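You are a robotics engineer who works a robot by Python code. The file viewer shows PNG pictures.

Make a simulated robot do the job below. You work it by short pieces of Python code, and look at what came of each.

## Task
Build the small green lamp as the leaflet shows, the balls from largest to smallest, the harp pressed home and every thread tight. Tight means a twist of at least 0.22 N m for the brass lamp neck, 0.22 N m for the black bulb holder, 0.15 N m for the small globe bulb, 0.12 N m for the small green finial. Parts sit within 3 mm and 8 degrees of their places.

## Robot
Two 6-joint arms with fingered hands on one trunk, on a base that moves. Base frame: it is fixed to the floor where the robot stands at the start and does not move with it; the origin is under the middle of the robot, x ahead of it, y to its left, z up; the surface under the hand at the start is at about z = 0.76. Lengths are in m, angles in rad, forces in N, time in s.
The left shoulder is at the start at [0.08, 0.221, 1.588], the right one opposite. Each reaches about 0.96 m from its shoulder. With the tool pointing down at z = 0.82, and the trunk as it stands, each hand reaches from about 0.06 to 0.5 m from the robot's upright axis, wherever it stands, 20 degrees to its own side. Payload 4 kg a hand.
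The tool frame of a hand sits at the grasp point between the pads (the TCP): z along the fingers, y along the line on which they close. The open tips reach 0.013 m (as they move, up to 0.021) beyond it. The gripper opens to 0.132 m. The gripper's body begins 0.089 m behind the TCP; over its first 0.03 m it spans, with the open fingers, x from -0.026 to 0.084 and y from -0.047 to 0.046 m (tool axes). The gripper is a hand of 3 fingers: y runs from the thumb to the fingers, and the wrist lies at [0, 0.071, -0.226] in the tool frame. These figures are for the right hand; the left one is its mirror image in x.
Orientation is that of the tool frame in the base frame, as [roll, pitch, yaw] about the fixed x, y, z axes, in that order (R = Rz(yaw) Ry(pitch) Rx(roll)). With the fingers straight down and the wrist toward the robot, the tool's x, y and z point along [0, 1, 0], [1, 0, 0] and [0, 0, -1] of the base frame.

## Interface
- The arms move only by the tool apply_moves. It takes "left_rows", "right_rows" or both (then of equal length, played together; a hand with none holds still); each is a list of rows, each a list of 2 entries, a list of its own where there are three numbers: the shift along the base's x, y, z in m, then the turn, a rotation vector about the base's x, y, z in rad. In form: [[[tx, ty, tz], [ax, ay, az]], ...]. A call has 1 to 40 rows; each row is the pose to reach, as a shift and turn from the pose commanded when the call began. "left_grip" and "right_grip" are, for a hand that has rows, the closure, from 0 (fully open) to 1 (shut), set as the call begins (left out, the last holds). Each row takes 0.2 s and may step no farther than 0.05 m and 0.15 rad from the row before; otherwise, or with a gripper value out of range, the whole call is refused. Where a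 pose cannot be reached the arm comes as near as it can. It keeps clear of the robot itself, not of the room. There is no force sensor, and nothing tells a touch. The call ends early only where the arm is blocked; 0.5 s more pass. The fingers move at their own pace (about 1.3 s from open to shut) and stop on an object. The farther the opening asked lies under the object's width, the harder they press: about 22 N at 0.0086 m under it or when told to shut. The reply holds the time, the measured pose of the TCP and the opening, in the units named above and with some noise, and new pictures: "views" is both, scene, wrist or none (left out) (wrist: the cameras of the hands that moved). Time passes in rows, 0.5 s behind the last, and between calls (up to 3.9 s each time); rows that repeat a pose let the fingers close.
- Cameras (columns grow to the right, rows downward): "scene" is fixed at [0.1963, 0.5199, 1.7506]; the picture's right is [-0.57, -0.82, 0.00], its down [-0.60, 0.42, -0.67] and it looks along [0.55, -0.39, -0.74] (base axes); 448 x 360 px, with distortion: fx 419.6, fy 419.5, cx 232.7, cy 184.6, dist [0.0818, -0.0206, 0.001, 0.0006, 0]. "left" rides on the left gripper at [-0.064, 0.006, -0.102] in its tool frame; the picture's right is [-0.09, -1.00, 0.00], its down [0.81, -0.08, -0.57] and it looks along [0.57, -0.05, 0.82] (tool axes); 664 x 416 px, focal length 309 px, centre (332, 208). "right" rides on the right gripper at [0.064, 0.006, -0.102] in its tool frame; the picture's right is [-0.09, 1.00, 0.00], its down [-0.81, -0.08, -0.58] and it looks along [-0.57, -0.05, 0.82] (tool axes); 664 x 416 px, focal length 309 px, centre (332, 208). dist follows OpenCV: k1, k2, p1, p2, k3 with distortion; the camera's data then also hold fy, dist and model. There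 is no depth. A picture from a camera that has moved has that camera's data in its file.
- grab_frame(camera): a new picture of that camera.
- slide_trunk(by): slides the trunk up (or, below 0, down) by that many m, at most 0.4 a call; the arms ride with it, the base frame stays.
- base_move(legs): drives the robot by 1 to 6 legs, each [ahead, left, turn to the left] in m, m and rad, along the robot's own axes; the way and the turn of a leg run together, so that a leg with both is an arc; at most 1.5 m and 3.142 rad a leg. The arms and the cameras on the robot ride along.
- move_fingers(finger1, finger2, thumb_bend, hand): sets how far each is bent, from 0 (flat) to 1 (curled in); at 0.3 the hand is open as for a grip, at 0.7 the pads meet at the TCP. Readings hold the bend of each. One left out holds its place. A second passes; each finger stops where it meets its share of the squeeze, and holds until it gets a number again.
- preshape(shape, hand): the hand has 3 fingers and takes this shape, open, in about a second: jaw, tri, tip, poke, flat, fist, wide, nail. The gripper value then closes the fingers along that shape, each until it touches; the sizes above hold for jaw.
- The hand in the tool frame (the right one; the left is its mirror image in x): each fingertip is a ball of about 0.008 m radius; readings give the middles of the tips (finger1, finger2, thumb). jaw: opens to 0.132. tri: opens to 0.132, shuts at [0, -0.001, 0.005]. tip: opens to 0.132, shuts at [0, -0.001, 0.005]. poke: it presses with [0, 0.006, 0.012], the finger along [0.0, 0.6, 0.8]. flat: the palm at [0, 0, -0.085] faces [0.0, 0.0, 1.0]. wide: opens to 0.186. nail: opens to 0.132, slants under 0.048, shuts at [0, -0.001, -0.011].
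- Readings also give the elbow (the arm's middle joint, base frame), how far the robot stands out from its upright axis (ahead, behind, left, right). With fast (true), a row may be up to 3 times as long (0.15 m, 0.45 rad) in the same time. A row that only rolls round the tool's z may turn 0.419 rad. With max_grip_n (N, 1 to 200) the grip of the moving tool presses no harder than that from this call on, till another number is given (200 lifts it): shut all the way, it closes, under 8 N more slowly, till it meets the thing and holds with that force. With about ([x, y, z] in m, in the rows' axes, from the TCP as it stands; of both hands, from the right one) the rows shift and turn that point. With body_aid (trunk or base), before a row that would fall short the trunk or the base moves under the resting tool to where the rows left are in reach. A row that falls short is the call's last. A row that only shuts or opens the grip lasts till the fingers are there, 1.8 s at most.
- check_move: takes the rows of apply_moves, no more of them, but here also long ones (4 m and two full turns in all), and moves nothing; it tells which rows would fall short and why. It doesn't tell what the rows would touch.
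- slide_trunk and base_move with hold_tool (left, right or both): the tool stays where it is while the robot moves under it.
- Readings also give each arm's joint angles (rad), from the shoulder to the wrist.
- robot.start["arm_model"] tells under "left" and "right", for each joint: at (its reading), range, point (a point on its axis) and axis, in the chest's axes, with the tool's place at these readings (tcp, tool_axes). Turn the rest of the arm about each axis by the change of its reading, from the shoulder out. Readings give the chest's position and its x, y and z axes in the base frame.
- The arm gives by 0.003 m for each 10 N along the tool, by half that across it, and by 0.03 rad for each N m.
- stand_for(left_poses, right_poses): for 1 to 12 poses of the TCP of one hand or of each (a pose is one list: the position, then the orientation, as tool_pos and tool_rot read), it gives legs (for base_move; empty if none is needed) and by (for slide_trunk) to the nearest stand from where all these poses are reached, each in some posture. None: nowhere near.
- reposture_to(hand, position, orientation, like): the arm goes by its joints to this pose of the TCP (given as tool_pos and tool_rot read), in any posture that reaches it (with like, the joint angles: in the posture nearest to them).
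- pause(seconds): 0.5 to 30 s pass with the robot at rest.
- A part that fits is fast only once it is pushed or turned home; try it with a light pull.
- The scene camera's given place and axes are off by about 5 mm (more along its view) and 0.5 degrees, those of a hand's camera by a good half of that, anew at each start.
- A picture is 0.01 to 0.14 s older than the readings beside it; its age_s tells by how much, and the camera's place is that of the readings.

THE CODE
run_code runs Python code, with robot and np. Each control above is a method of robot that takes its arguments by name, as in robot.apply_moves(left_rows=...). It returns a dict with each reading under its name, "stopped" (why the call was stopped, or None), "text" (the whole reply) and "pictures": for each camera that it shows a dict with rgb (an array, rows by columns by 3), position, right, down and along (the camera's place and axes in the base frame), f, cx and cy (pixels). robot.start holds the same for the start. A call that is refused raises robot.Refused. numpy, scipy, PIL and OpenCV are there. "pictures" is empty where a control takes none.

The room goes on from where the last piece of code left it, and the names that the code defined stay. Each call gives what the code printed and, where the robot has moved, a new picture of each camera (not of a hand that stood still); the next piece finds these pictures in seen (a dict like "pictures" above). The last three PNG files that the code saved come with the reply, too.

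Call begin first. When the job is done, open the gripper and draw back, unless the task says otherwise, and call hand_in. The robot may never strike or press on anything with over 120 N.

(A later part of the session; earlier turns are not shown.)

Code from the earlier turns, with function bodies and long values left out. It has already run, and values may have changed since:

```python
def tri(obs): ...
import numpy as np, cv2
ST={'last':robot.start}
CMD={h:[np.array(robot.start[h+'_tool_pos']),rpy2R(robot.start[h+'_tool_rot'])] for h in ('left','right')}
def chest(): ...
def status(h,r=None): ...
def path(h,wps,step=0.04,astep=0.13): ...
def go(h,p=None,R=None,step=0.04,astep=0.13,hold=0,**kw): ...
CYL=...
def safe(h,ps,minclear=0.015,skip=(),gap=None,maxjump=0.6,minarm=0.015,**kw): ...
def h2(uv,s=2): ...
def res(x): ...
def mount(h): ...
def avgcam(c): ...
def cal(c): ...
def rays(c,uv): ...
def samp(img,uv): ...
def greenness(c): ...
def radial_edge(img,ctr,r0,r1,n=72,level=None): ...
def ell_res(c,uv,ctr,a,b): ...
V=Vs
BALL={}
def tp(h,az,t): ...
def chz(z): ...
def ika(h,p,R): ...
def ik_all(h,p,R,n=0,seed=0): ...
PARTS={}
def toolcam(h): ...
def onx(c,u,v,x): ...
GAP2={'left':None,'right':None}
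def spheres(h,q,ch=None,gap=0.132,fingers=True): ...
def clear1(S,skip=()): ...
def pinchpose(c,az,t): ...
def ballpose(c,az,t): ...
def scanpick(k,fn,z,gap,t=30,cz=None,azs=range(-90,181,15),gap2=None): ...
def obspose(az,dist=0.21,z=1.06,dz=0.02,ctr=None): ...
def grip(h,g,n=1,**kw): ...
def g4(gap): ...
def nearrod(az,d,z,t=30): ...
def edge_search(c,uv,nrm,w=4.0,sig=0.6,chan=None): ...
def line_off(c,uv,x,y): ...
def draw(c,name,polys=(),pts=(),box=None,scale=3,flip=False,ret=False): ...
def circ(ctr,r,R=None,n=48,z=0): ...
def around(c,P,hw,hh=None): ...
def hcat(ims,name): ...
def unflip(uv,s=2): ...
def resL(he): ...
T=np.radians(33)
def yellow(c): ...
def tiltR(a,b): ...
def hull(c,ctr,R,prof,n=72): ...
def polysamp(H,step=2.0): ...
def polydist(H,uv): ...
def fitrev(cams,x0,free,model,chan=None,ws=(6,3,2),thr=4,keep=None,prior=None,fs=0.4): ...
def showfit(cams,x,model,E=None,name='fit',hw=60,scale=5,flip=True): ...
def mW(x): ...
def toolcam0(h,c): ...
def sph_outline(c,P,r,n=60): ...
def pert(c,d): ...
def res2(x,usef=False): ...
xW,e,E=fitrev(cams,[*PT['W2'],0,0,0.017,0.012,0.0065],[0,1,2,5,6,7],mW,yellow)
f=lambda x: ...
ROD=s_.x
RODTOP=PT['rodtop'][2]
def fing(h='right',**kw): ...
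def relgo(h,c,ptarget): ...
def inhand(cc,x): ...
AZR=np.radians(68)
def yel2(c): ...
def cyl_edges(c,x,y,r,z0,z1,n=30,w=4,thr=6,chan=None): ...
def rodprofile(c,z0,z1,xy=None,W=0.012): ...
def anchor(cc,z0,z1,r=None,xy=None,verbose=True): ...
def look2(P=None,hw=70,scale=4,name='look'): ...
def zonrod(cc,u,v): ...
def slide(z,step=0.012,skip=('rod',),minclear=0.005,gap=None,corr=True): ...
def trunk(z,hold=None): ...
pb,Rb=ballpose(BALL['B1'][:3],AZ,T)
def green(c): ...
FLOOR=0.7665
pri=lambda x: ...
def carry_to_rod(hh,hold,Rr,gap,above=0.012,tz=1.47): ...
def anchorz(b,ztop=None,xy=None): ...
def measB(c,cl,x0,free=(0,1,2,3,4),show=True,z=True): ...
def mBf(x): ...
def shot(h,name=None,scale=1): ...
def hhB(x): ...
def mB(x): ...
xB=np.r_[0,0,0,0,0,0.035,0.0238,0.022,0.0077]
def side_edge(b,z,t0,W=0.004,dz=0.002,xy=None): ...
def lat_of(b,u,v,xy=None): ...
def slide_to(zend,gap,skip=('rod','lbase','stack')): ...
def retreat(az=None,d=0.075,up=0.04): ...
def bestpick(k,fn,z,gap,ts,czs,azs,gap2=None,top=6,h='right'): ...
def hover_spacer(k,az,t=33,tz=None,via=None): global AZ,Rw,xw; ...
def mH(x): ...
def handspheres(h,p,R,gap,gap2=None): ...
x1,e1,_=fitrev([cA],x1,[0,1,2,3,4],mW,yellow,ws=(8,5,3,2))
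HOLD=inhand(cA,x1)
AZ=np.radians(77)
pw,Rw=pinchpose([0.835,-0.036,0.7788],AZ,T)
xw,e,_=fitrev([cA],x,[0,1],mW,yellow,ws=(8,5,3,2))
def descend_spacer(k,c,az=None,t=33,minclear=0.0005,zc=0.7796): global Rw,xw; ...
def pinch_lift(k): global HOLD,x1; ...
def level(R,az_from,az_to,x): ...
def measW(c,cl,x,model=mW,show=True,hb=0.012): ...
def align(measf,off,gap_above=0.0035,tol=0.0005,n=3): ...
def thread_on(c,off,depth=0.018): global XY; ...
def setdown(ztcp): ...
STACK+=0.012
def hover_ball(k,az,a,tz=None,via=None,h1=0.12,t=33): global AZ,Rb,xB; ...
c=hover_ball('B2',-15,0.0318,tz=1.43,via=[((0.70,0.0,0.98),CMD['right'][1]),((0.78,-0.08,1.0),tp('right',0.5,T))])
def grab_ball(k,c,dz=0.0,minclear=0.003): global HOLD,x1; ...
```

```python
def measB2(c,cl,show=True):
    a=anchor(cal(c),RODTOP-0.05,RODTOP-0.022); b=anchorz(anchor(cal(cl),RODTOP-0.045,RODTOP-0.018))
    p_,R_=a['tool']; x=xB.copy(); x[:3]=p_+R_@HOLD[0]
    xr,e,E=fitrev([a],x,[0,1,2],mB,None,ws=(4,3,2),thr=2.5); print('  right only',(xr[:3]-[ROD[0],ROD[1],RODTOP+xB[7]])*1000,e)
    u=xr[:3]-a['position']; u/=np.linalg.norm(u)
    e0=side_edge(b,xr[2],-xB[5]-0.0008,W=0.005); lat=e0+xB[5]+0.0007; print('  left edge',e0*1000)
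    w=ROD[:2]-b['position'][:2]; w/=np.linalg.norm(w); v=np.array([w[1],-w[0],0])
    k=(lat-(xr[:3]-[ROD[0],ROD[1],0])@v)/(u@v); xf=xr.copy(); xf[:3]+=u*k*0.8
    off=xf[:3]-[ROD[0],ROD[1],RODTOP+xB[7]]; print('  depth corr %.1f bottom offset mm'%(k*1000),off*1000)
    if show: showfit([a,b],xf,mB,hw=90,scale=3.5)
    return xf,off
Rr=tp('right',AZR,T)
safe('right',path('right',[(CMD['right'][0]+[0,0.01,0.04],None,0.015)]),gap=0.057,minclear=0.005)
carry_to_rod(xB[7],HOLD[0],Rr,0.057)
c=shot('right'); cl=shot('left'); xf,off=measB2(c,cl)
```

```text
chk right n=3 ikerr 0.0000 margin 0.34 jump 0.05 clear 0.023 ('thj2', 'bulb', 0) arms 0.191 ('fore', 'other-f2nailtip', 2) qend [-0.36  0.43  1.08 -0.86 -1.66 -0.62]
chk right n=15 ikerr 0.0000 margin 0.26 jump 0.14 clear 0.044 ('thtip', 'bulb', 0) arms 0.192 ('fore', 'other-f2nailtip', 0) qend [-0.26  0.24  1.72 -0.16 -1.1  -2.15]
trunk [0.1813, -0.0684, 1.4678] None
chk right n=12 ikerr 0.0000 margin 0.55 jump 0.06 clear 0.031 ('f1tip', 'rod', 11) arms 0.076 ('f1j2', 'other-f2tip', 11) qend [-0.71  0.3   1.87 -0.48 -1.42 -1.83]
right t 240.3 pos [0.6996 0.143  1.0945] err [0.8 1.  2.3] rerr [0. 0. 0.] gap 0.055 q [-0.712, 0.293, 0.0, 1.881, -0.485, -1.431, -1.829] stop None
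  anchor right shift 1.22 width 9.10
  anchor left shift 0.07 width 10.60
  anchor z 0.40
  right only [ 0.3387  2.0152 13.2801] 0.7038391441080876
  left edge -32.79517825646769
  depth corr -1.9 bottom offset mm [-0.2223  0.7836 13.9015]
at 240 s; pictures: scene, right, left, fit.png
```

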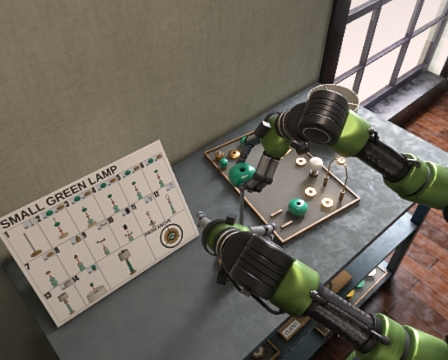

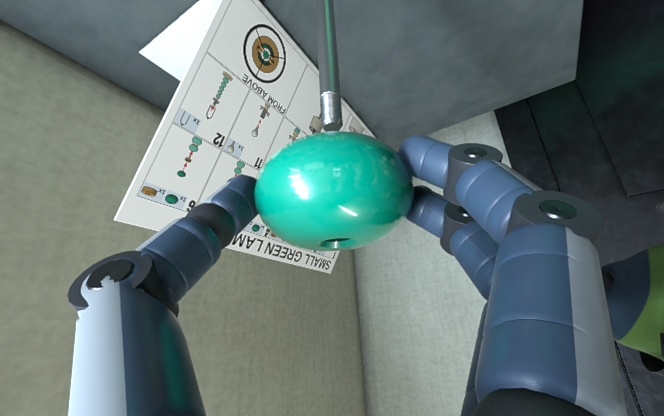

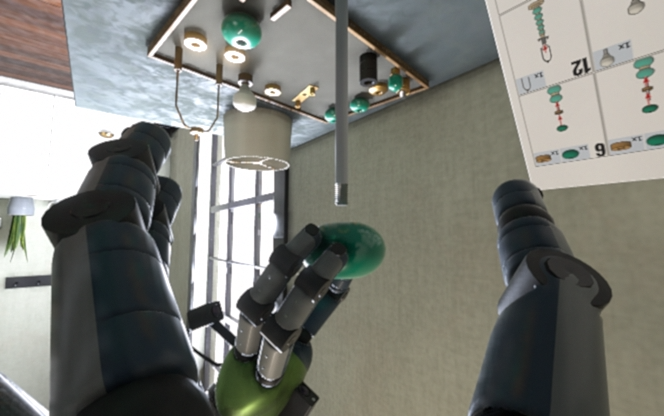

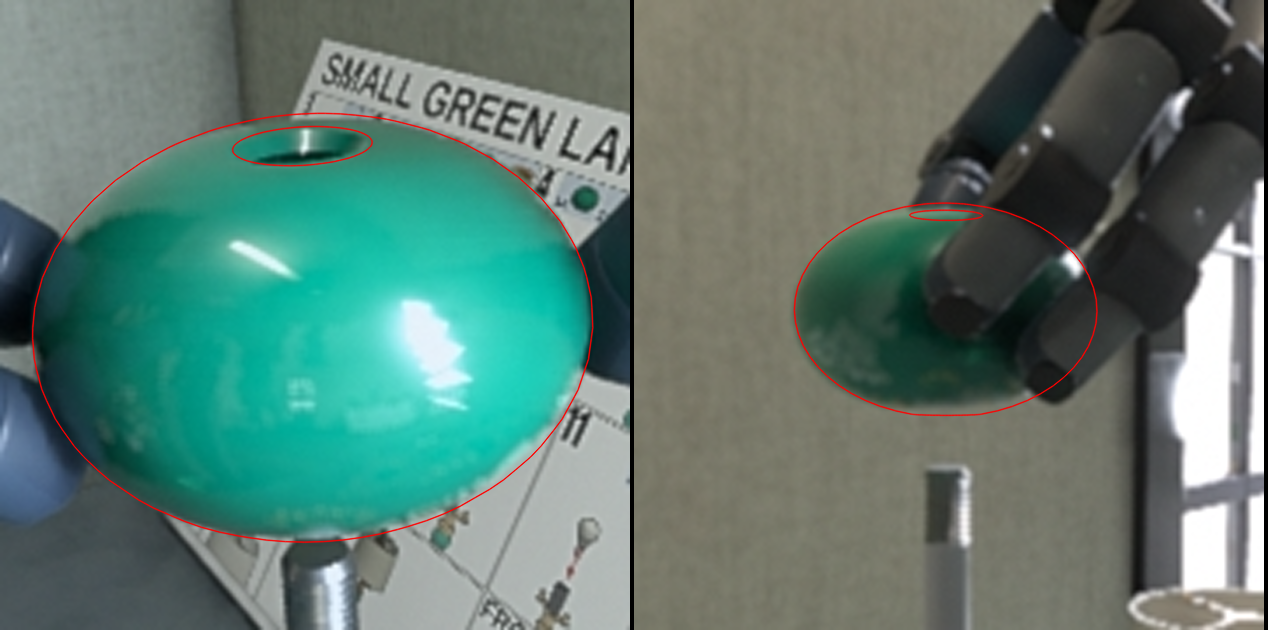

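```python
xf,off,c=align(lambda c,cl:measB2(c,cl,show=False),off,gap_above=0.004,tol=0.0007)
thread_on(c,off,depth=0.02)
dzh=(CMD['right'][1]@HOLD[0])[2]
slide_to(STACK+xB[7]-dzh+0.005,0.057,skip=('rod','lbase','stack','stack2')); setdown(STACK+xB[7]-dzh-0.001); c=shot('right','a1',2)
```

```text
anchor right shift -0.33 width 9.80
  anchor left shift -0.08 width 10.70
  anchor z 0.90
  right only [1.7104 0.4472 3.5325] 0.5836658323355266
  left edge -31.79517825646767
  depth corr -2.8 bottom offset mm [ 0.8727 -1.3903  4.4583]
  anchor right shift -0.33 width 9.80
  anchor left shift 0.22 width 9.90
  anchor z 0.90
  right only [1.1854 0.7928 3.7581] 0.5295604392971427
  left edge -32.49517825646769
  depth corr -1.8 bottom offset mm [ 0.629  -0.4271  4.3725]
  anchor right shift -0.78 width 9.90
  anchor left shift 0.17 width 10.60
  anchor z 0.80
  right only [0.2822 1.0588 2.0685] 0.5034020255141911
  left edge -32.49517825646769
  depth corr -1.4 bottom offset mm [-0.1268  0.164   2.52  ]
right t 243.8 pos [0.6979 0.1439 1.0756] err [0.3 1.  1.7] rerr [-0.003  0.002  0.001] gap 0.055 q [-0.714, 0.272, 0.0, 1.854, -0.489, -1.389, -1.805] stop None
right t 244.5 pos [0.6981 0.1437 1.0705] err [0.5 0.8 1.6] rerr [-0.002  0.001  0.001] gap 0.055 q [-0.716, 0.265, 0.0, 1.847, -0.49, -1.375, -1.796] stop None
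right t 245.7 pos [0.6986 0.1429 1.0602] err [ 1.  -0.   1.3] rerr [-0.002  0.001  0.001] gap 0.055 q [-0.716, 0.253, 0.0, 1.831, -0.494, -1.353, -1.784] stop None
chk right n=5 ikerr 0.0000 margin 0.69 jump 0.04 clear 0.212 ('thnailtip', 'leaf', 4) arms 0.060 ('f1j1', 'other-f2nailtip', 2) qend [-0.71  0.21  1.72 -0.51 -1.22 -1.71]
right t 247.1 pos [0.6982 0.1433 1.01  ] err [1.  0.4 1.1] rerr [-0.001  0.003  0.001] gap 0.0549 q [-0.716, 0.209, 0.0, 1.737, -0.513, -1.232, -1.714] stop None
chk right n=5 ikerr 0.0000 margin 0.81 jump 0.04 clear 0.170 ('f1nailtip', 'table', 4) arms 0.064 ('f2j1', 'other-f2nailtip', 0) qend [-0.71  0.19  1.61 -0.54 -1.1  -1.63]
right t 248.7 pos [0.6988 0.1426 0.9612] err [1.8 0.  2.1] rerr [-0.002  0.001  0.001] gap 0.0549 q [-0.714, 0.183, 0.0, 1.625, -0.541, -1.112, -1.641] stop None
chk right n=5 ikerr 0.0000 margin 0.93 jump 0.05 clear 0.119 ('f1nailtip', 'table', 4) arms 0.047 ('fore', 'other-f2nailtip', 4) qend [-0.71  0.18  1.47 -0.59 -0.98 -1.54]
right t 250.4 pos [0.6975 0.143  0.9102] err [1.1 0.3 2.1] rerr [-0.002  0.001  0.001] gap 0.0549 q [-0.716, 0.175, 0.0, 1.491, -0.586, -0.991, -1.548] stop None
chk right n=3 ikerr 0.0000 margin 1.05 jump 0.05 clear 0.094 ('f1nailtip', 'table', 2) arms 0.042 ('fore', 'other-f2nailtip', 2) qend [-0.71  0.19  1.39 -0.62 -0.92 -1.49]
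right t 251.5 pos [0.6966 0.1434 0.8856] err [-0.   0.8  2.1] rerr [-0.001  0.003  0.001] gap 0.0549 q [-0.716, 0.18, 0.0, 1.412, -0.614, -0.93, -1.499] stop None
right t 252.6 pos [0.6976 0.1425 0.8797] err [ 1.  -0.1  2.2] rerr [-0.002  0.001  0.001] gap 0.0549 q [-0.716, 0.18, 0.0, 1.393, -0.623, -0.915, -1.485] stop None
at 253 s; pictures: scene, right, a1.png
```

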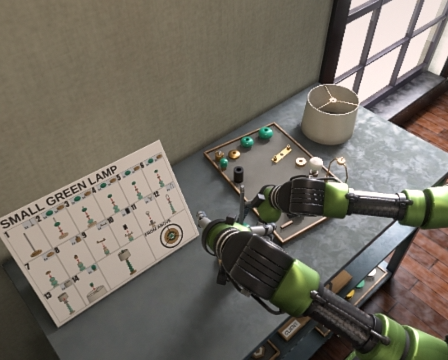

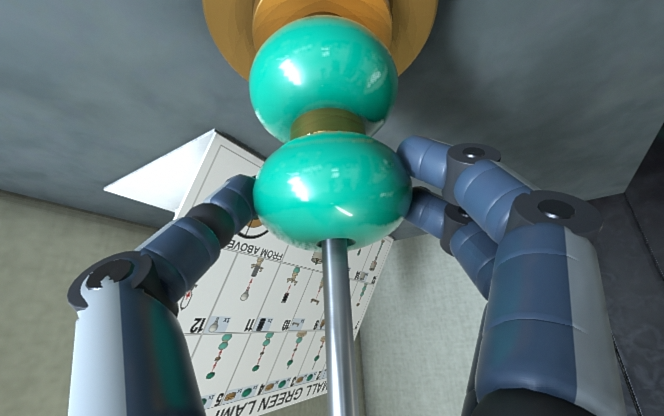

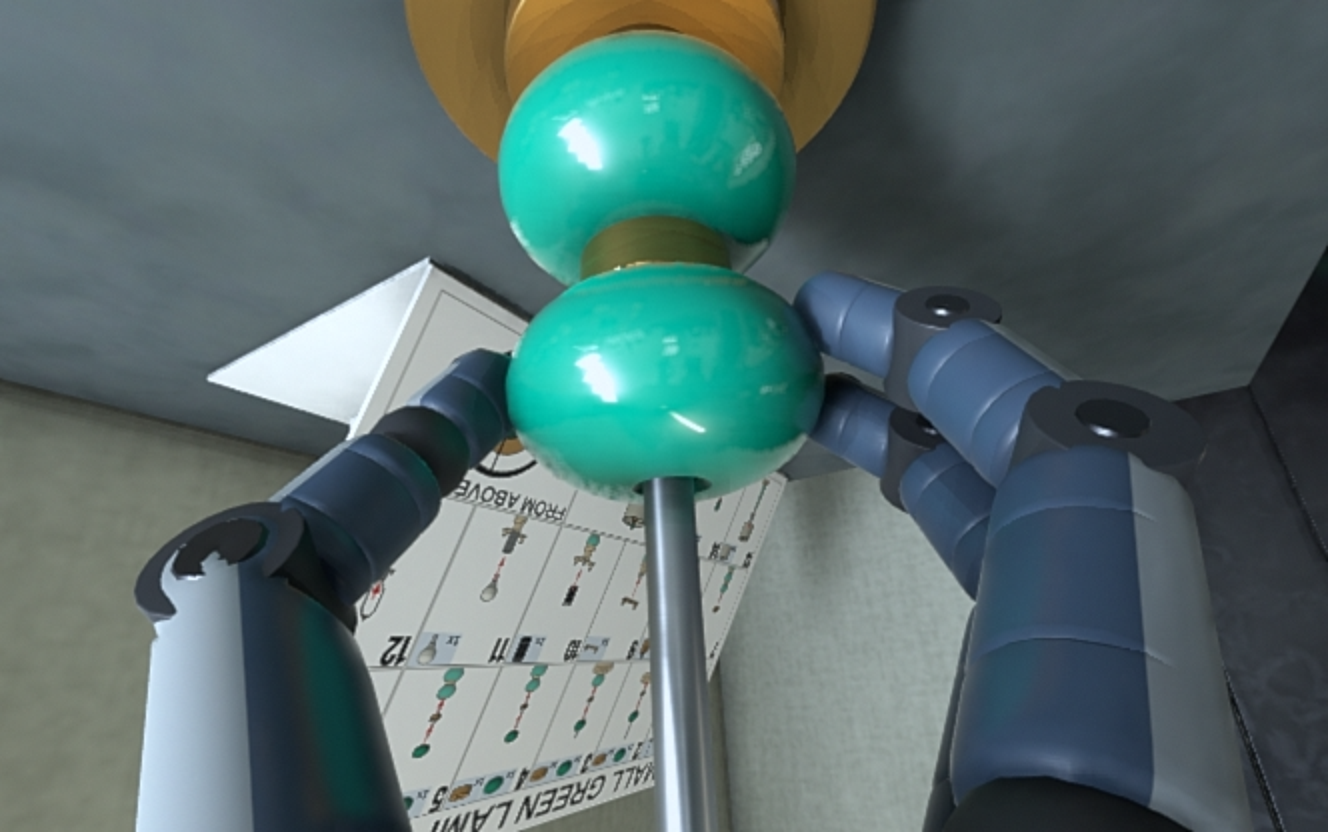

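```python
go('right',CMD['right'][0]+[0,0,-0.001],hold=1)
grip('right',g4(0.08)); retreat()
STACK+=2*xB[7]; CYL['stack']=[ROD[0],ROD[1],0.035,STACK]; CYL.pop('stack2'); print(STACK)
for k in ['W3','W4','W5']:
    o=bestpick(k,pinchpose,0.7790,0.042,[0,15,33],[1.53,1.47,1.40],range(-100,130,5),gap2=0.05,top=5)
    print('   t33:',[(round(a[0]*1000),a[1],round(a[5][0],2),a[5][1]) for a in o if a[2]==33])
```

```text
chk right n=7 ikerr 0.0000 margin 0.85 jump 0.08 clear 0.025 ('thtip', 'stack2', 0) arms 0.045 ('fore', 'other-f2nailtip', 0) qend [-0.65 -0.    1.72 -0.52 -1.   -1.65]
0.8991338763857142
W3
  c13.1 az45 t0 thdist-rim2 m0.64 cz1.40 [-0.1  0.7  0.7 -0.7 -1.2 -1.7]
  c11.5 az40 t0 thdist-rim2 m0.58 cz1.40 [-0.1  0.7  0.6 -0.7 -1.2 -1.6]
  c10.0 az35 t0 thdist-rim2 m0.50 cz1.40 [-0.1  0.7  0.5 -0.7 -1.2 -1.5]
  c9.5 az50 t0 f1j1-bulb m0.70 cz1.40 [-0.1  0.6  0.7 -0.7 -1.1 -1.8]
  c8.7 az30 t0 thdist-rim2 m0.39 cz1.40 [-0.1  0.8  0.4 -0.7 -1.2 -1.4]
   t33: []
W4
  c7.5 az-55 t15 palm-harpC m0.29 cz1.47 [-0.2  0.7  0.4 -0.2 -1.7  0.1]
  c6.4 az-60 t15 thdist-W5 m0.17 cz1.47 [-0.2  0.8  0.2 -0.2 -1.6  0.2]
  c6.2 az-45 t33 thj2-W5 m0.29 cz1.47 [-0.4  0.5  0.6 -0.5 -1.7  0.2]
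  c5.6 az-50 t33 thj2-W5 m0.30 cz1.47 [-0.3  0.6  0.5 -0.4 -1.7  0.3]
  c5.4 az-40 t33 thmid-harpC m0.29 cz1.47 [-0.4  0.5  0.7 -0.5 -1.7  0.1]
   t33: [(6, -45, np.float64(0.29), 1.47), (6, -50, np.float64(0.3), 1.47), (5, -40, np.float64(0.29), 1.47), (5, -55, np.float64(0.16), 1.47)]
W5
  c3.2 az-35 t33 thdist-rim3 m0.41 cz1.53 [-0.4  0.3  0.7 -0.6 -1.6  0.1]
   t33: [(3, -35, np.float64(0.41), 1.53)]
at 256 s; pictures: scene, right
```

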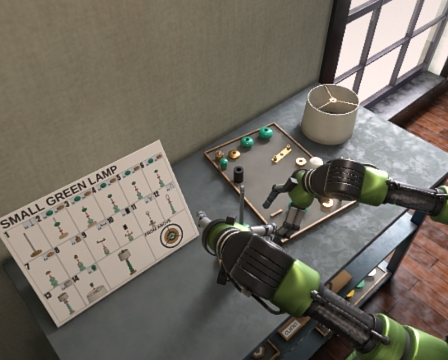

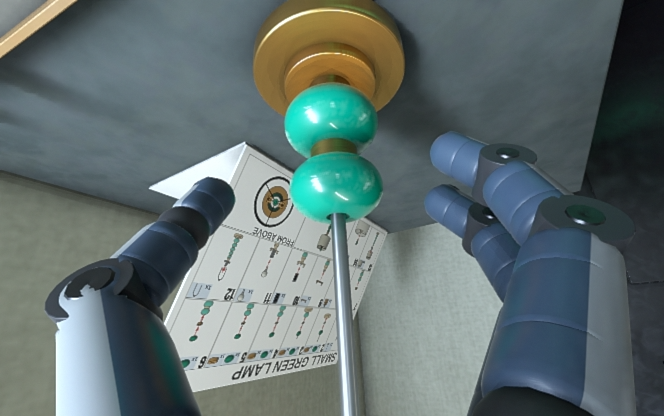

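```python
def hover_spacer(k,az,t=33,tz=None,via=None,h1=0.16,off1=(0,0,0),f2=0.54):
    global AZ,Rw,xw
    AZ=np.radians(az); pw,Rw=pinchpose([PARTS[k][0],PARTS[k][1],0.7788],AZ,np.radians(t))
    grip('right',g4(0.048),max_grip_n=10)
    if via is not None: safe('right',path('right',[(v,R_ if R_ is not None else Rw) for v,R_ in via]))
    if tz is not None and abs(chest()[0][2]-tz)>0.01: trunk(tz)
    fing(finger1=0.585,thumb_bend=0.585,finger2=f2); GAP2['right']=0.049+(0.56-f2)*0.3
    safe('right',path('right',[(pw+[0,0,h1]+np.array(off1),Rw),(pw+[0,0,0.06],Rw,0.02)]),minclear=0.004)
    c=shot('right'); cA=cal(c); x=xW.copy(); x[:3]=[PARTS[k][0],PARTS[k][1],0.7785]; x[3:5]=0
    xw,e,_=fitrev([cA],x,[0,1],mW,yellow); print(k,xw[:3],e,'prior',PARTS[k][:2]); showfit([cA],xw,mW,hw=130,scale=3)
    return c
c=hover_spacer('W4',-45,via=[((0.69,0.01,0.98),CMD['right'][1]),((0.76,-0.07,0.97),tp('right',0.3,T))],h1=0.10,off1=(0,0.03,0))
```

```text
chk right n=10 ikerr 0.0000 margin 0.44 jump 0.13 clear 0.053 ('f2nailtip', 'stack', 0) arms 0.123 ('f2j1', 'other-f2nailtip', 0) qend [-0.49  0.1   1.75 -0.83 -1.56 -1.16]
{'finger1': 0.585, 'thumb_bend': 0.585, 'finger2': 0.54} [[0.0116, 0.0274, 0.0045], [-0.0116, 0.0347, 0.0052], [-0.0001, -0.0289, 0.0041]] [0.58, 0.54, 0.58] 0.0438 None
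chk right n=13 ikerr 0.0274 margin 0.00 jump 0.13 clear 0.009 ('thmid', 'harpC', 12) arms 0.138 ('fore', 'other-f2nailtip', 4) qend [-0.35  0.4   1.   -0.53 -1.96  0.07]
Traceback (most recent call last):
  File "code86", line 13, in <module>
    c=hover_spacer('W4',-45,via=[((0.69,0.01,0.98),CMD['right'][1]),((0.76,-0.07,0.97),tp('right',0.3,T))],h1=0.10,off1=(0,0.03,0))
  File "code86", line 9, in hover_spacer
    safe('right',path('right',[(pw+[0,0,h1]+np.array(off1),Rw),(pw+[0,0,0.06],Rw,0.02)]),minclear=0.004)
    ~~~~^^^^^^^^^^^^^^^^^^^^^^^^^^^^^^^^^^^^^^^^^^^^^^^^^^^^^^^^^^^^^^^^^^^^^^^^^^^^^^^^^^^^^^^^^^^^^^^^
Unsafe: not played
at 261 s; pictures: scene, right
```

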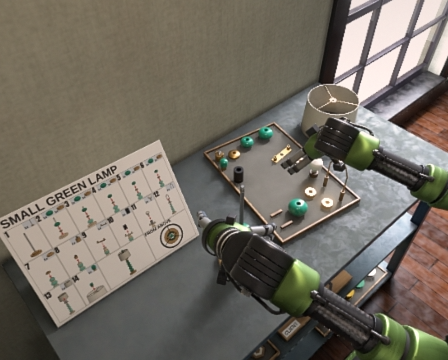

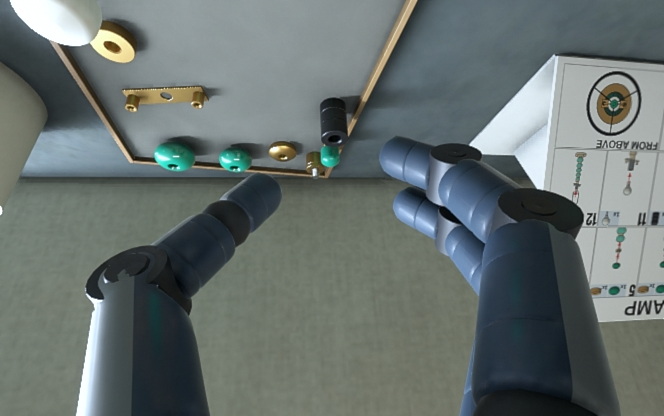

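```python
pw,Rw=pinchpose([PARTS['W4'][0],PARTS['W4'][1],0.7788],AZ,T)
Rm=pinchpose([0,0,0],np.radians(-15),T)[1]
ps=path('right',[((0.77,-0.11,0.89),Rm),(pw+[0,0.015,0.065],Rw,0.015),(pw+[0,0,0.05],Rw,0.01)])
safe('right',ps,minclear=0.004)
c=shot('right'); cA=cal(c); x=xW.copy(); x[:3]=[PARTS['W4'][0],PARTS['W4'][1],0.7785]; x[3:5]=0
xw,e,_=fitrev([cA],x,[0,1],mW,yellow); print(xw[:3],e,'prior',PARTS['W4'][:2]); showfit([cA],xw,mW,hw=130,scale=3); status('right')
```

```text
chk right n=14 ikerr 0.0000 margin 0.03 jump 0.13 clear 0.013 ('thmid', 'harpC', 13) arms 0.141 ('fore', 'other-f2nailtip', 3) qend [-0.35  0.41  0.95 -0.52 -1.93  0.09]
[ 0.7671 -0.1664  0.7785] 0.25758913765292846 prior [np.float64(0.7671478988795972), np.float64(-0.16727864017686528)]
right t 264.2 pos [ 0.7701 -0.1698  0.8367] err [ 1.8 -0.1  0.9] rerr [-0.004 -0.    -0.002] gap 0.0432 q [-0.353, 0.4, 0.0, 0.981, -0.525, -1.939, 0.086] stop None
at 264 s; pictures: scene, right, fit.png
```

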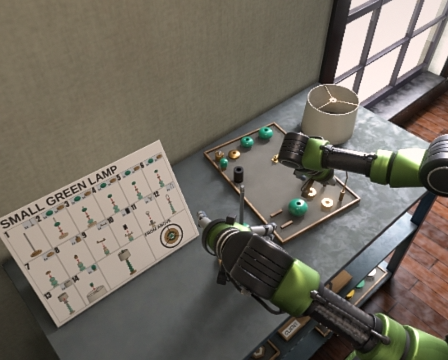

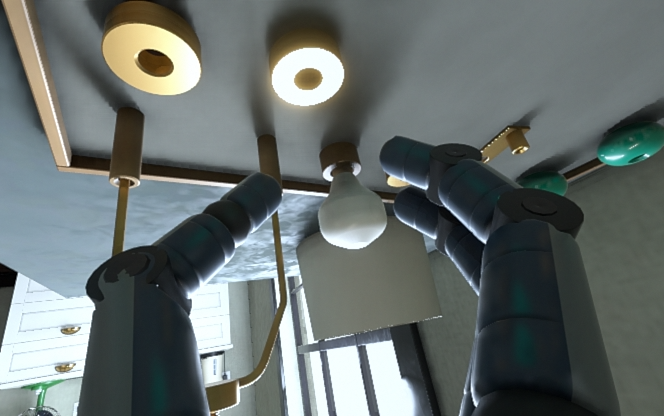

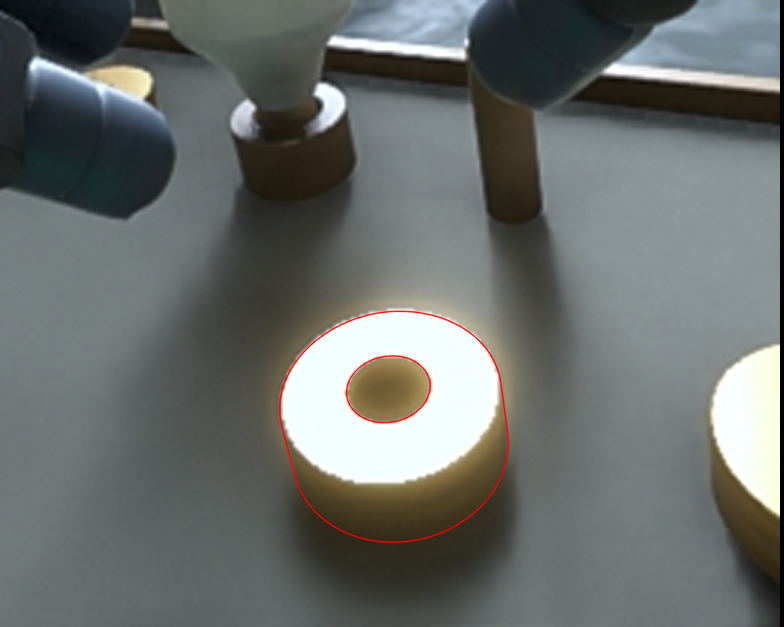

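```python
def pinch_lift(k,th=0.622):
    global HOLD,x1
    r=fing(finger1=0.66,thumb_bend=th)
    go('right',CMD['right'][0]+[0,0,0.02],step=0.005); status('right'); ft=np.array(ST['last']['right_fingertips']); print(ft)
    c=shot('right'); cA=cal(c); p_,R_=cA['tool']; x1=xW.copy(); x1[:3]=p_+R_@((ft[0]+ft[2])/2); x1[3:5]=0
    x1,e1,_=fitrev([cA],x1,[0,1,2,3,4],mW,None,ws=(6,4,3,2)); print(x1[:5],e1)
    HOLD=inhand(cA,x1); print('hold',HOLD[0]); showfit([cA],x1,mW,hw=130,scale=3); PARTS.pop(k,None)
c=descend_spacer('W4',c,zc=0.7793); pinch_lift('W4')
```

```text
chk right n=4 ikerr 0.0000 margin 0.10 jump 0.08 clear 0.014 ('thdist', 'W5', 3) arms 0.192 ('fore', 'other-f2nailtip', 1) qend [-0.36  0.48  0.71 -0.49 -1.78  0.18]
W4 [ 0.7671 -0.1666  0.7785] 0.2785425421253649
corr [ 0.4739 -0.587  -0.5716]
chk right n=4 ikerr 0.0000 margin 0.24 jump 0.07 clear 0.005 ('thj2', 'W5', 3) arms 0.193 ('fore', 'other-f2nailtip', 0) qend [-0.35  0.52  0.61 -0.49 -1.72  0.21]
right t 266.7 pos [ 0.768  -0.1687  0.786 ] err [ 0.4 -0.5  1.2] rerr [-0.002 -0.    -0.001] gap 0.0432 q [-0.356, 0.492, 0.0, 0.668, -0.492, -1.749, 0.201] stop None
spacer top - pinch centre [ 0.3389 -0.3997 -0.8899] 0.2789682529167976
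{'finger1': 0.66, 'thumb_bend': 0.622} [[0.0126, 0.0228, 0.0069], [-0.0116, 0.0347, 0.0052], [-0.0003, -0.0225, 0.0044]] [0.61, 0.54, 0.62] 0.0317 None
right t 269.3 pos [ 0.7683 -0.1678  0.8055] err [0.7 0.4 0.7] rerr [-0.002 -0.002  0.001] gap 0.0317 q [-0.356, 0.445, 0.0, 0.81, -0.503, -1.833, 0.154] stop None
[[ 0.0126  0.0228  0.0069]
 [-0.0116  0.0347  0.0052]
 [-0.0003 -0.0225  0.0044]]
[ 0.7687 -0.1646  0.798  -0.046   0.0101] 0.22478652633644458
hold [0.0062 0.0017 0.0053]
at 269 s; pictures: scene, right, fit.png
```

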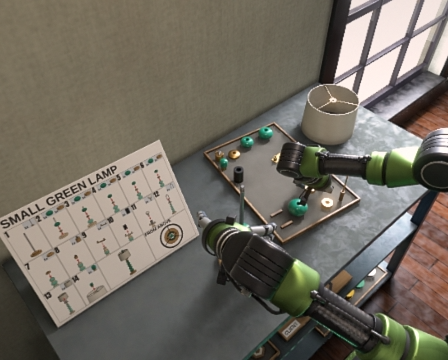

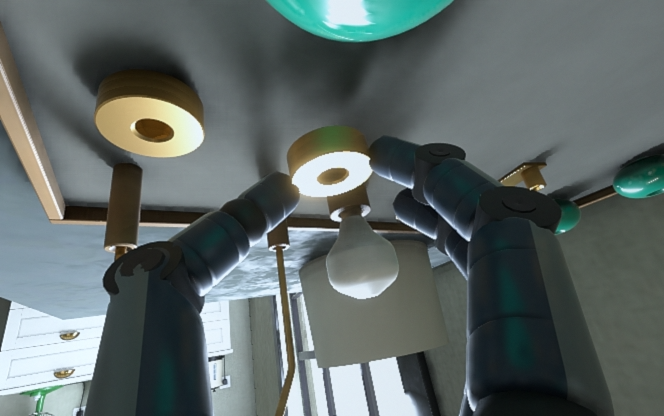

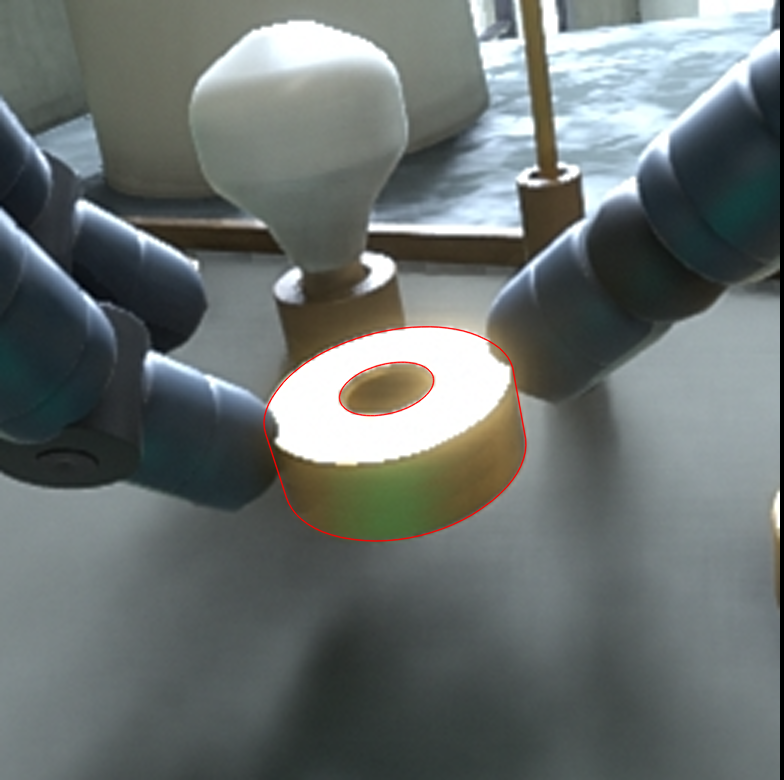

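```python
Rr=level(CMD['right'][1],AZ,AZR,x1)
safe('right',path('right',[(pw+[0,0,0.05],Rw,0.01),(pw+[0,0.015,0.065],Rw,0.015),((0.77,-0.11,0.89),Rm)]),gap=0.034,minclear=0.004)
carry_to_rod(0.012,HOLD[0],Rr,0.034)
c=shot('right'); cl=shot('left'); xf,off=measW(c,cl,xW)
```

```text
chk right n=11 ikerr 0.0000 margin 0.04 jump 0.10 clear 0.013 ('thmid', 'harpC', 3) arms 0.147 ('fore', 'other-f2nailtip', 10) qend [-0.46  0.27  1.33 -0.72 -1.87 -0.4 ]
chk right n=13 ikerr 0.0000 margin 0.12 jump 0.14 clear 0.045 ('thj1', 'harpC', 0) arms 0.149 ('fore', 'other-f2nailtip', 0) qend [-0.27  0.28  1.59 -0.25 -1.2  -1.91]
chk right n=13 ikerr 0.0000 margin 0.37 jump 0.07 clear 0.023 ('f1tip', 'rod', 12) arms 0.075 ('f2nailtip', 'other-thtip', 12) qend [-0.7   0.37  1.78 -0.48 -1.61 -1.65]
right t 278.7 pos [0.7018 0.1474 1.0913] err [-0.6  1.3  1.9] rerr [ 0.003  0.003 -0.   ] gap 0.0315 q [-0.705, 0.37, 0.0, 1.803, -0.478, -1.62, -1.648] stop None
  anchor right shift -0.73 width 9.80
  anchor left shift 0.07 width 10.00
  anchor z 0.30
  right only [ 1.1175  1.0156 25.1086] [-0.0076  0.0122] 0.16250655848691054
  left edges -17.900000000000027 16.399999999999974
  depth corr -0.8 bottom offset mm [ 0.6421  0.3696 13.4941]
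at 279 s; pictures: scene, right, fit.png
```

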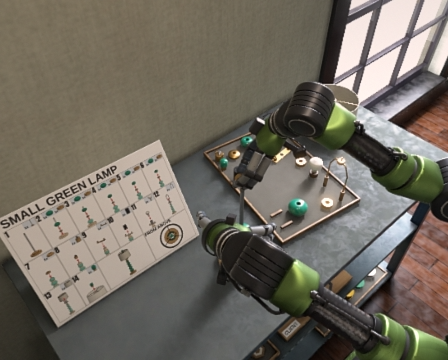

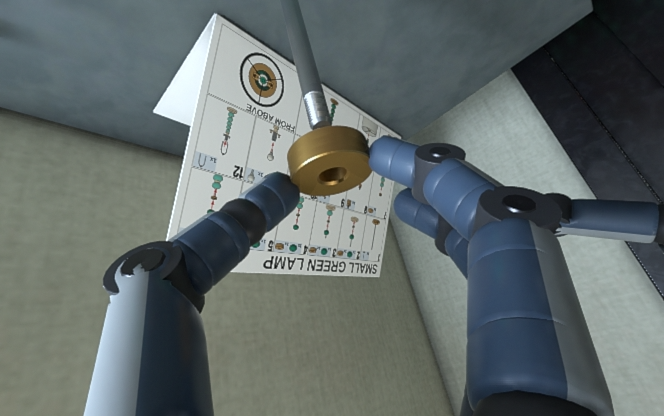

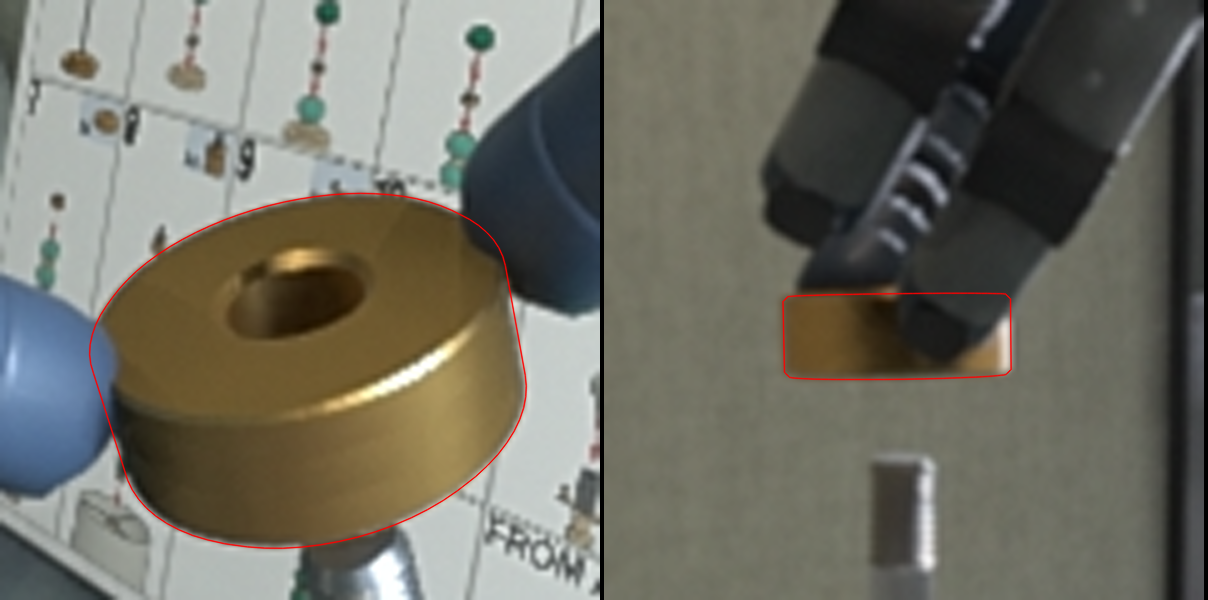

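```python
import io,contextlib
def quiet(f,*a,**k):
    buf=io.StringIO()
    try:
        with contextlib.redirect_stdout(buf): return f(*a,**k)
    except Exception:
        print(buf.getvalue()); raise
xf,off,c=align(lambda c,cl:measW(c,cl,xW,show=False),off)
thread_on(c,off)
dzh=(CMD['right'][1]@HOLD[0])[2]
quiet(slide_to,STACK+0.012-dzh+0.005,0.034); setdown(STACK+0.012-dzh-0.001); c=shot('right','a1')
fing(finger1=0.54,thumb_bend=0.55); retreat(); GAP2['right']=None
STACK+=0.012; CYL['stack2']=[ROD[0],ROD[1],0.017,STACK]; c=shot('right','a2')
PARTS['bars']=[0.73,-0.03,0.03,0.7745]
o=bestpick('B3',ballpose,0.786,0.072,[33],[1.47],range(0,100,10),top=4)
```

```text
anchor right shift 0.32 width 9.70
  anchor left shift 0.12 width 10.10
  anchor z 3.10
  right only [ 0.9589  0.4413 14.9068] [-0.0063  0.0114] 0.1513649600361191
  left edges -17.100000000000033 15.29999999999998
  depth corr -1.0 bottom offset mm [ 0.3711 -0.3977  3.4344]
  anchor right shift -0.63 width 9.80
  anchor left shift 0.12 width 10.30
  anchor z 2.90
  right only [ 0.2331  0.4519 14.8856] [-0.0055  0.0135] 0.159555617083754
  left edges -17.20000000000003 15.199999999999982
  depth corr -0.3 bottom offset mm [-0.0694  0.1476  3.0518]
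right t 281.5 pos [0.7025 0.1475 1.0735] err [1.1 1.6 2.1] rerr [ 0.004  0.004 -0.   ] gap 0.0315 q [-0.705, 0.347, 0.0, 1.78, -0.476, -1.578, -1.627] stop None
right t 282.4 pos [0.7022 0.1459 1.0681] err [ 0.8 -0.   1.7] rerr [ 0.004  0.004 -0.   ] gap 0.0315 q [-0.705, 0.34, 0.0, 1.773, -0.478, -1.567, -1.62] stop None
right t 283.4 pos [0.7025 0.1467 1.0586] err [1.1 0.8 0.2] rerr [0.002 0.005 0.001] gap 0.0315 q [-0.705, 0.33, 0.0, 1.761, -0.476, -1.548, -1.611] stop None
right t 289.2 pos [0.7007 0.1473 0.9159] err [-0.1  1.3  1.1] rerr [ 0.003  0.003 -0.   ] gap 0.0315 q [-0.707, 0.248, 0.0, 1.45, -0.517, -1.201, -1.417] stop None
{'finger1': 0.54, 'thumb_bend': 0.55} [[0.0123, 0.0326, 0.0049], [-0.0116, 0.0347, 0.0052], [-0.0007, -0.0345, 0.0042]] [0.55, 0.54, 0.54] 0.0527 None
chk right n=7 ikerr 0.0000 margin 0.69 jump 0.08 clear 0.017 ('f2tip', 'rod', 3) arms 0.049 ('fore', 'other-f2nailtip', 0) qend [-0.64  0.08  1.78 -0.46 -1.31 -1.56]
B3
  c8.8 az60 t33 f2nailtip-bars m1.12 cz1.47 [-0.2 -0.   1.4 -0.4 -0.5 -1.8]
  c6.3 az50 t33 f2nailtip-bars m1.11 cz1.47 [-0.3 -0.   1.4 -0.7 -0.7 -1.4]
  c3.1 az40 t33 f1nailtip-bars m1.12 cz1.47 [-0.4 -0.   1.4 -0.8 -0.8 -1.2]
at 292 s; pictures: scene, right, a1.png, a2.png
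```

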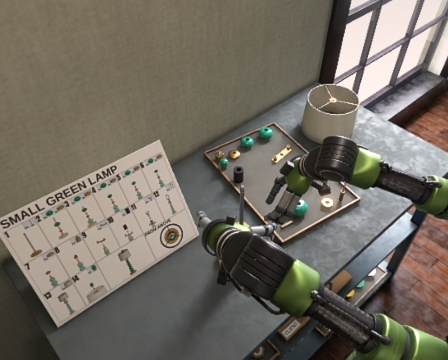

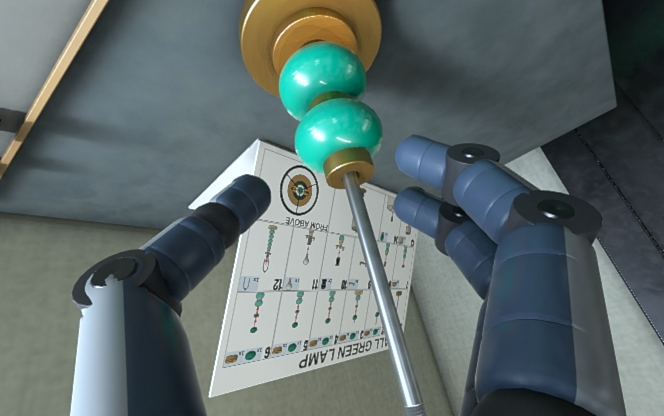

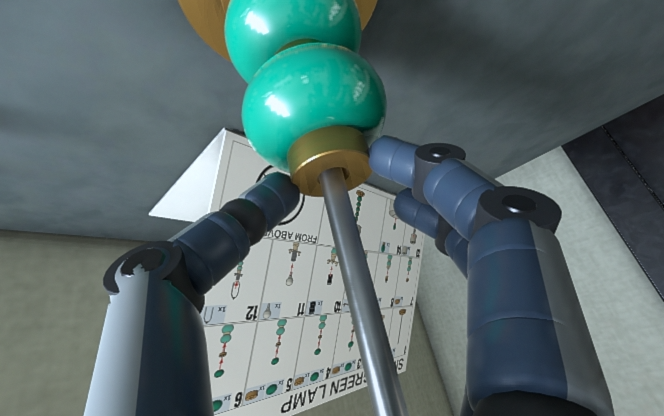

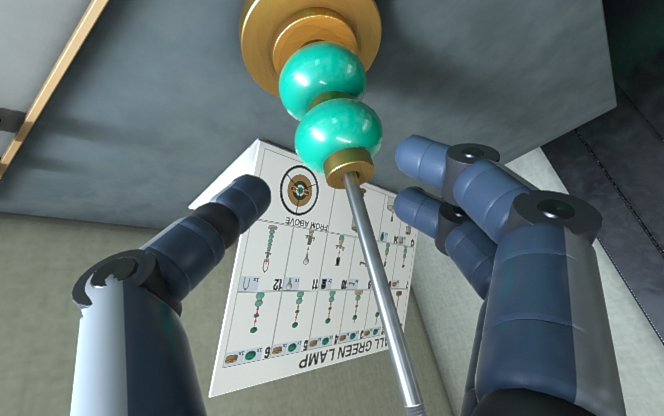

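```python
PARTS.pop('bars')
b1a=tri([(cal(V[0]),*h2((444,393))),(cal(V[3]),*h2((987,423)))]); b1b=tri([(cal(V[0]),*h2((514,400))),(cal(V[3]),*h2((932,370)))])
b2a=tri([(cal(V[0]),*h2((431,484))),(cal(V[3]),*h2((1069,354)))]); b2b=tri([(cal(V[0]),*h2((500,490))),(cal(V[3]),*h2((1012,297)))]); print(b1a,b1b,b2a,b2b)
for nm,(A_,B_) in {'ba':(b1a[0],b1b[0]),'bb':(b2a[0],b2b[0])}.items():
    for i,t in enumerate(np.linspace(0.08,0.92,5)): q=A_+(B_-A_)*t; PARTS[nm+str(i)]=[q[0],q[1],0.0048,max(A_[2],B_[2])+0.001]
o=bestpick('B3',ballpose,0.786,0.072,[33],[1.47],range(30,75,5),top=4)
c=hover_ball('B3',o[0][1],0.0288,via=[((0.70,-0.03,0.96),None)])
```

```text
(array([ 0.7626, -0.0105,  0.7776]), [[-0.6, 0.1], [-0.6, -0.3]]) (array([ 0.7623, -0.0494,  0.7762]), [[-0.8, 0.1], [-0.8, -0.4]]) (array([ 0.7122, -0.0076,  0.7739]), [[-0.8, 0.1], [-0.8, -0.4]]) (array([ 0.7136, -0.0499,  0.7823]), [[-0.4, 0.1], [-0.4, -0.2]])
B3
Traceback (most recent call last):
  File "code91", line 8, in <module>
    c=hover_ball('B3',o[0][1],0.0288,via=[((0.70,-0.03,0.96),None)])
                      ~^^^
IndexError: list index out of range
at 292 s; pictures: none, as the robot has not moved
```

```python
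for k in list(PARTS):
    if k[:2] in('ba','bb'): PARTS[k][3]=0.7775
scanpick('B3',ballpose,0.786,0.069,t=33,azs=range(-40,160,5))
```

```text
B3 -40:m0.25 c-5(f1tip-ba4) | -35:m0.24 c-3(f1tip-ba4) | -30:m0.26 c-2(f1nailtip-ba4) | -25:m0.28 c1(f1nailtip-ba4) | -20:m0.32 c4(f2nailtip-ba4) | -15:m0.36 c3(f2nailtip-ba4) | -10:m0.42 c3(f2nailtip-ba4) | -5:m0.47 c4(f2nailtip-ba4) | 0:m0.54 c2(f1tip-bb4) | 5:m0.61 c-1(f1tip-bb4) | 10:m0.68 c-4(f1tip-bb4) | 15:m0.76 c-5(f1tip-bb4) | 20:m0.84 c-5(f1tip-bb4) | 25:m0.92 c-2(f1tip-bb4) | 30:m1.01 c-1(f1nailtip-bb4) | 35:m1.10 c2(f1nailtip-bb4) | 40:m1.12 c3(f2nailtip-bb4) | 45:m1.11 c3(f2nailtip-bb4) | 50:m1.11 c3(f2nailtip-bb4) | 55:m1.11 c5(f2nailtip-bb4) | 60:m1.12 c7(f2nailtip-bb4) | 65:m0.98 c3(cam-harpB) | 70:m0.73 c-4(cam-harpB) | 75:m0.48 c-8(cam-harpB) | 80:m0.24 c-11(hand-harpC) | 85:m0.19 c-17(hand-harpC) | 90:m0.32 c-23(hand-harpC) | 95:m0.41 c-26(hand-harpC) | 100:m0.49 c-27(hand-harpC) | 105:m0.55 c-28(hand-harpC) | 110:m0.59 c-27(hand-harpC) | 115:m0.62 c-26(hand-harpC) | 120:m0.65 c-23(hand-harpC) | 125:m0.67 c-17(hand-harpC) | 130:m0.69 c-11(hand-harpC) | 135:m0.70 c-3(hand-harpC) | 140:m0.59 c0(thnailtip-ba4) | 145:m0.45 c-1(thnailtip-ba4)
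at 292 s; pictures: none, as the robot has not moved
```

```python
def hover_ball(k,az,a,tz=None,via=None,h1=0.12,t=33,off1=(0,0,0),op=0.012,h2_=0.045):
    global AZ,Rb,xB
    AZ=np.radians(az); hh=a*0.635; pb,Rb=ballpose([PARTS[k][0],PARTS[k][1],FLOOR+hh],AZ,np.radians(t))
    if via is not None: safe('right',path('right',[(v,R_ if R_ is not None else Rb) for v,R_ in via]))
    grip('right',g4(2*a+op),max_grip_n=15)
    if tz is not None and abs(chest()[0][2]-tz)>0.01: trunk(tz)
    safe('right',path('right',[(pb+[0,0,h1]+np.array(off1),Rb),(pb+[0,0,h2_],Rb,0.02)]),minclear=0.004)
    c=shot('right'); cA=cal(c)
    def mBf(x):
        x=x.copy(); x[7]=x[5]*0.635; x[6]=x[5]*0.70; x[2]=FLOOR+x[7]; return mB(x)
    x=np.r_[PARTS[k][0],PARTS[k][1],0,0,0,a,0,0,0.0077]
    x,e,E=fitrev([cA],x,[0,1,5],mBf,None,ws=(6,4,3,2),thr=2.5); x[7]=x[5]*0.635; x[6]=x[5]*0.70; x[2]=FLOOR+x[7]; xB=x
    print(k,xB,e,'prior',PARTS[k][:2]); showfit([cA],xB,mB,hw=110,scale=4); return c
c=hover_ball('B3',56,0.0288,via=[((0.70,-0.01,0.96),None)],off1=(0,0.03,0))
```

```text
chk right n=3 ikerr 0.0000 margin 0.66 jump 0.07 clear 0.063 ('f2nailtip', 'rod', 0) arms 0.115 ('f2j1', 'other-f2nailtip', 0) qend [-0.49 -0.06  1.91 -0.52 -1.14 -1.67]
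chk right n=8 ikerr 0.0000 margin 0.70 jump 0.08 clear 0.015 ('f1tip', 'B3', 7) arms 0.191 ('f2j1', 'other-f2nailtip', 0) qend [-0.24 -0.07  1.55 -0.46 -0.7  -1.74]
B3 [ 0.737  -0.0903  0.7848  0.      0.      0.0288  0.0202  0.0183  0.0077] 0.19177366037489918 prior [np.float64(0.7379915720669434), np.float64(-0.09054602922366219)]
at 296 s; pictures: scene, right, fit.png
```

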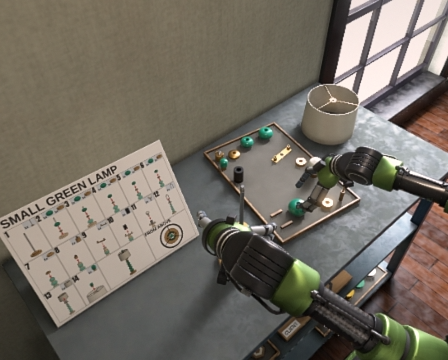

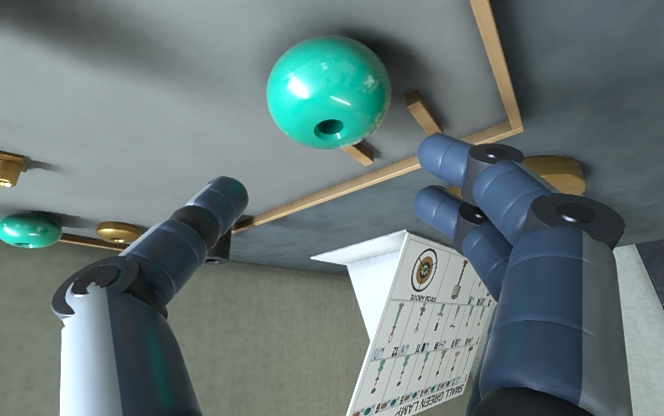

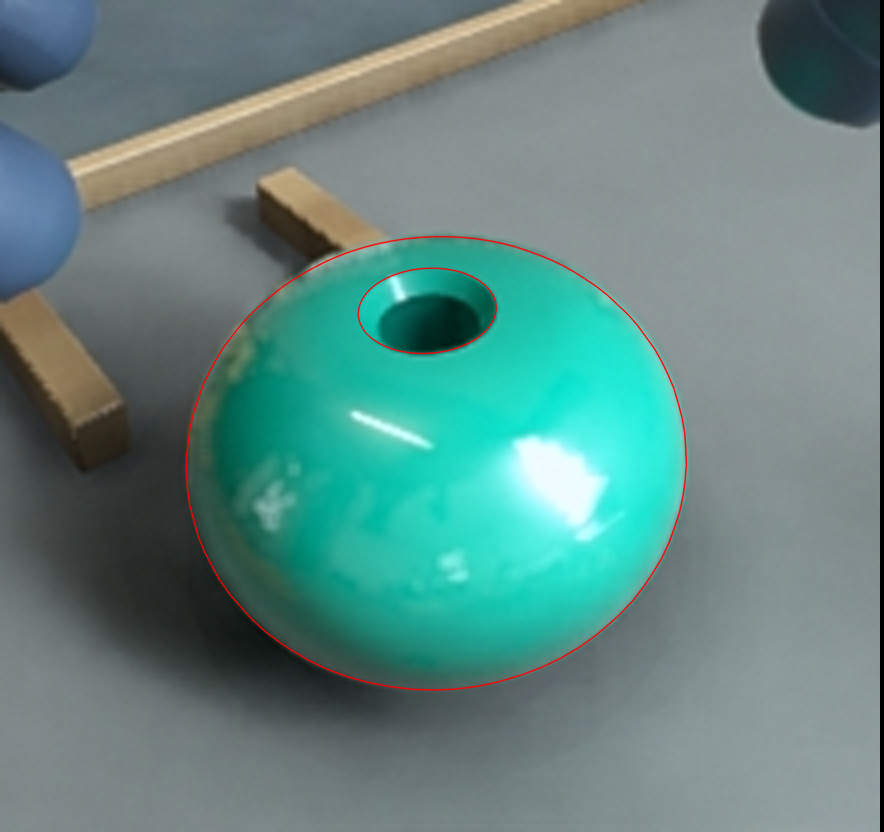

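```python
grab_ball('B3',c,dz=0.002,minclear=0.002)
```

```text
chk right n=4 ikerr 0.0000 margin 1.05 jump 0.05 clear 0.010 ('f2nailtip', 'bb4', 3) arms 0.258 ('fore', 'other-f2nailtip', 0) qend [-0.24 -0.05  1.41 -0.54 -0.6  -1.64]
near fit [ 0.7365 -0.0912  0.785 ] 0.30596124504236855
corr [0.8532 0.8211 0.3665]
chk right n=2 ikerr 0.0000 margin 1.11 jump 0.04 clear 0.004 ('f2nailtip', 'bb4', 1) arms 0.263 ('upper', 'other-upper', 1) qend [-0.24 -0.04  1.38 -0.56 -0.57 -1.62]
right t 298.5 pos [ 0.7362 -0.0918  0.79  ] err [ 1.  -0.2  2.3] rerr [-0.001  0.003  0.003] gap 0.0684 q [-0.241, -0.049, 0.0, 1.396, -0.545, -0.583, -1.632] stop None
[[0.0119, 0.034, 0.0052], [-0.0106, 0.034, 0.0049], [-0.0006, -0.0333, 0.0044]] 0.051
right t 301.4 pos [ 0.7347 -0.0916  0.8191] err [-0.5 -0.   1.4] rerr [-0.003  0.005  0.003] gap 0.0503 q [-0.241, -0.073, 0.0, 1.511, -0.48, -0.663, -1.71] stop None
hold [0.0003 0.0018 0.0054] 0.344141141598584
at 301 s; pictures: scene, right, fit.png
```

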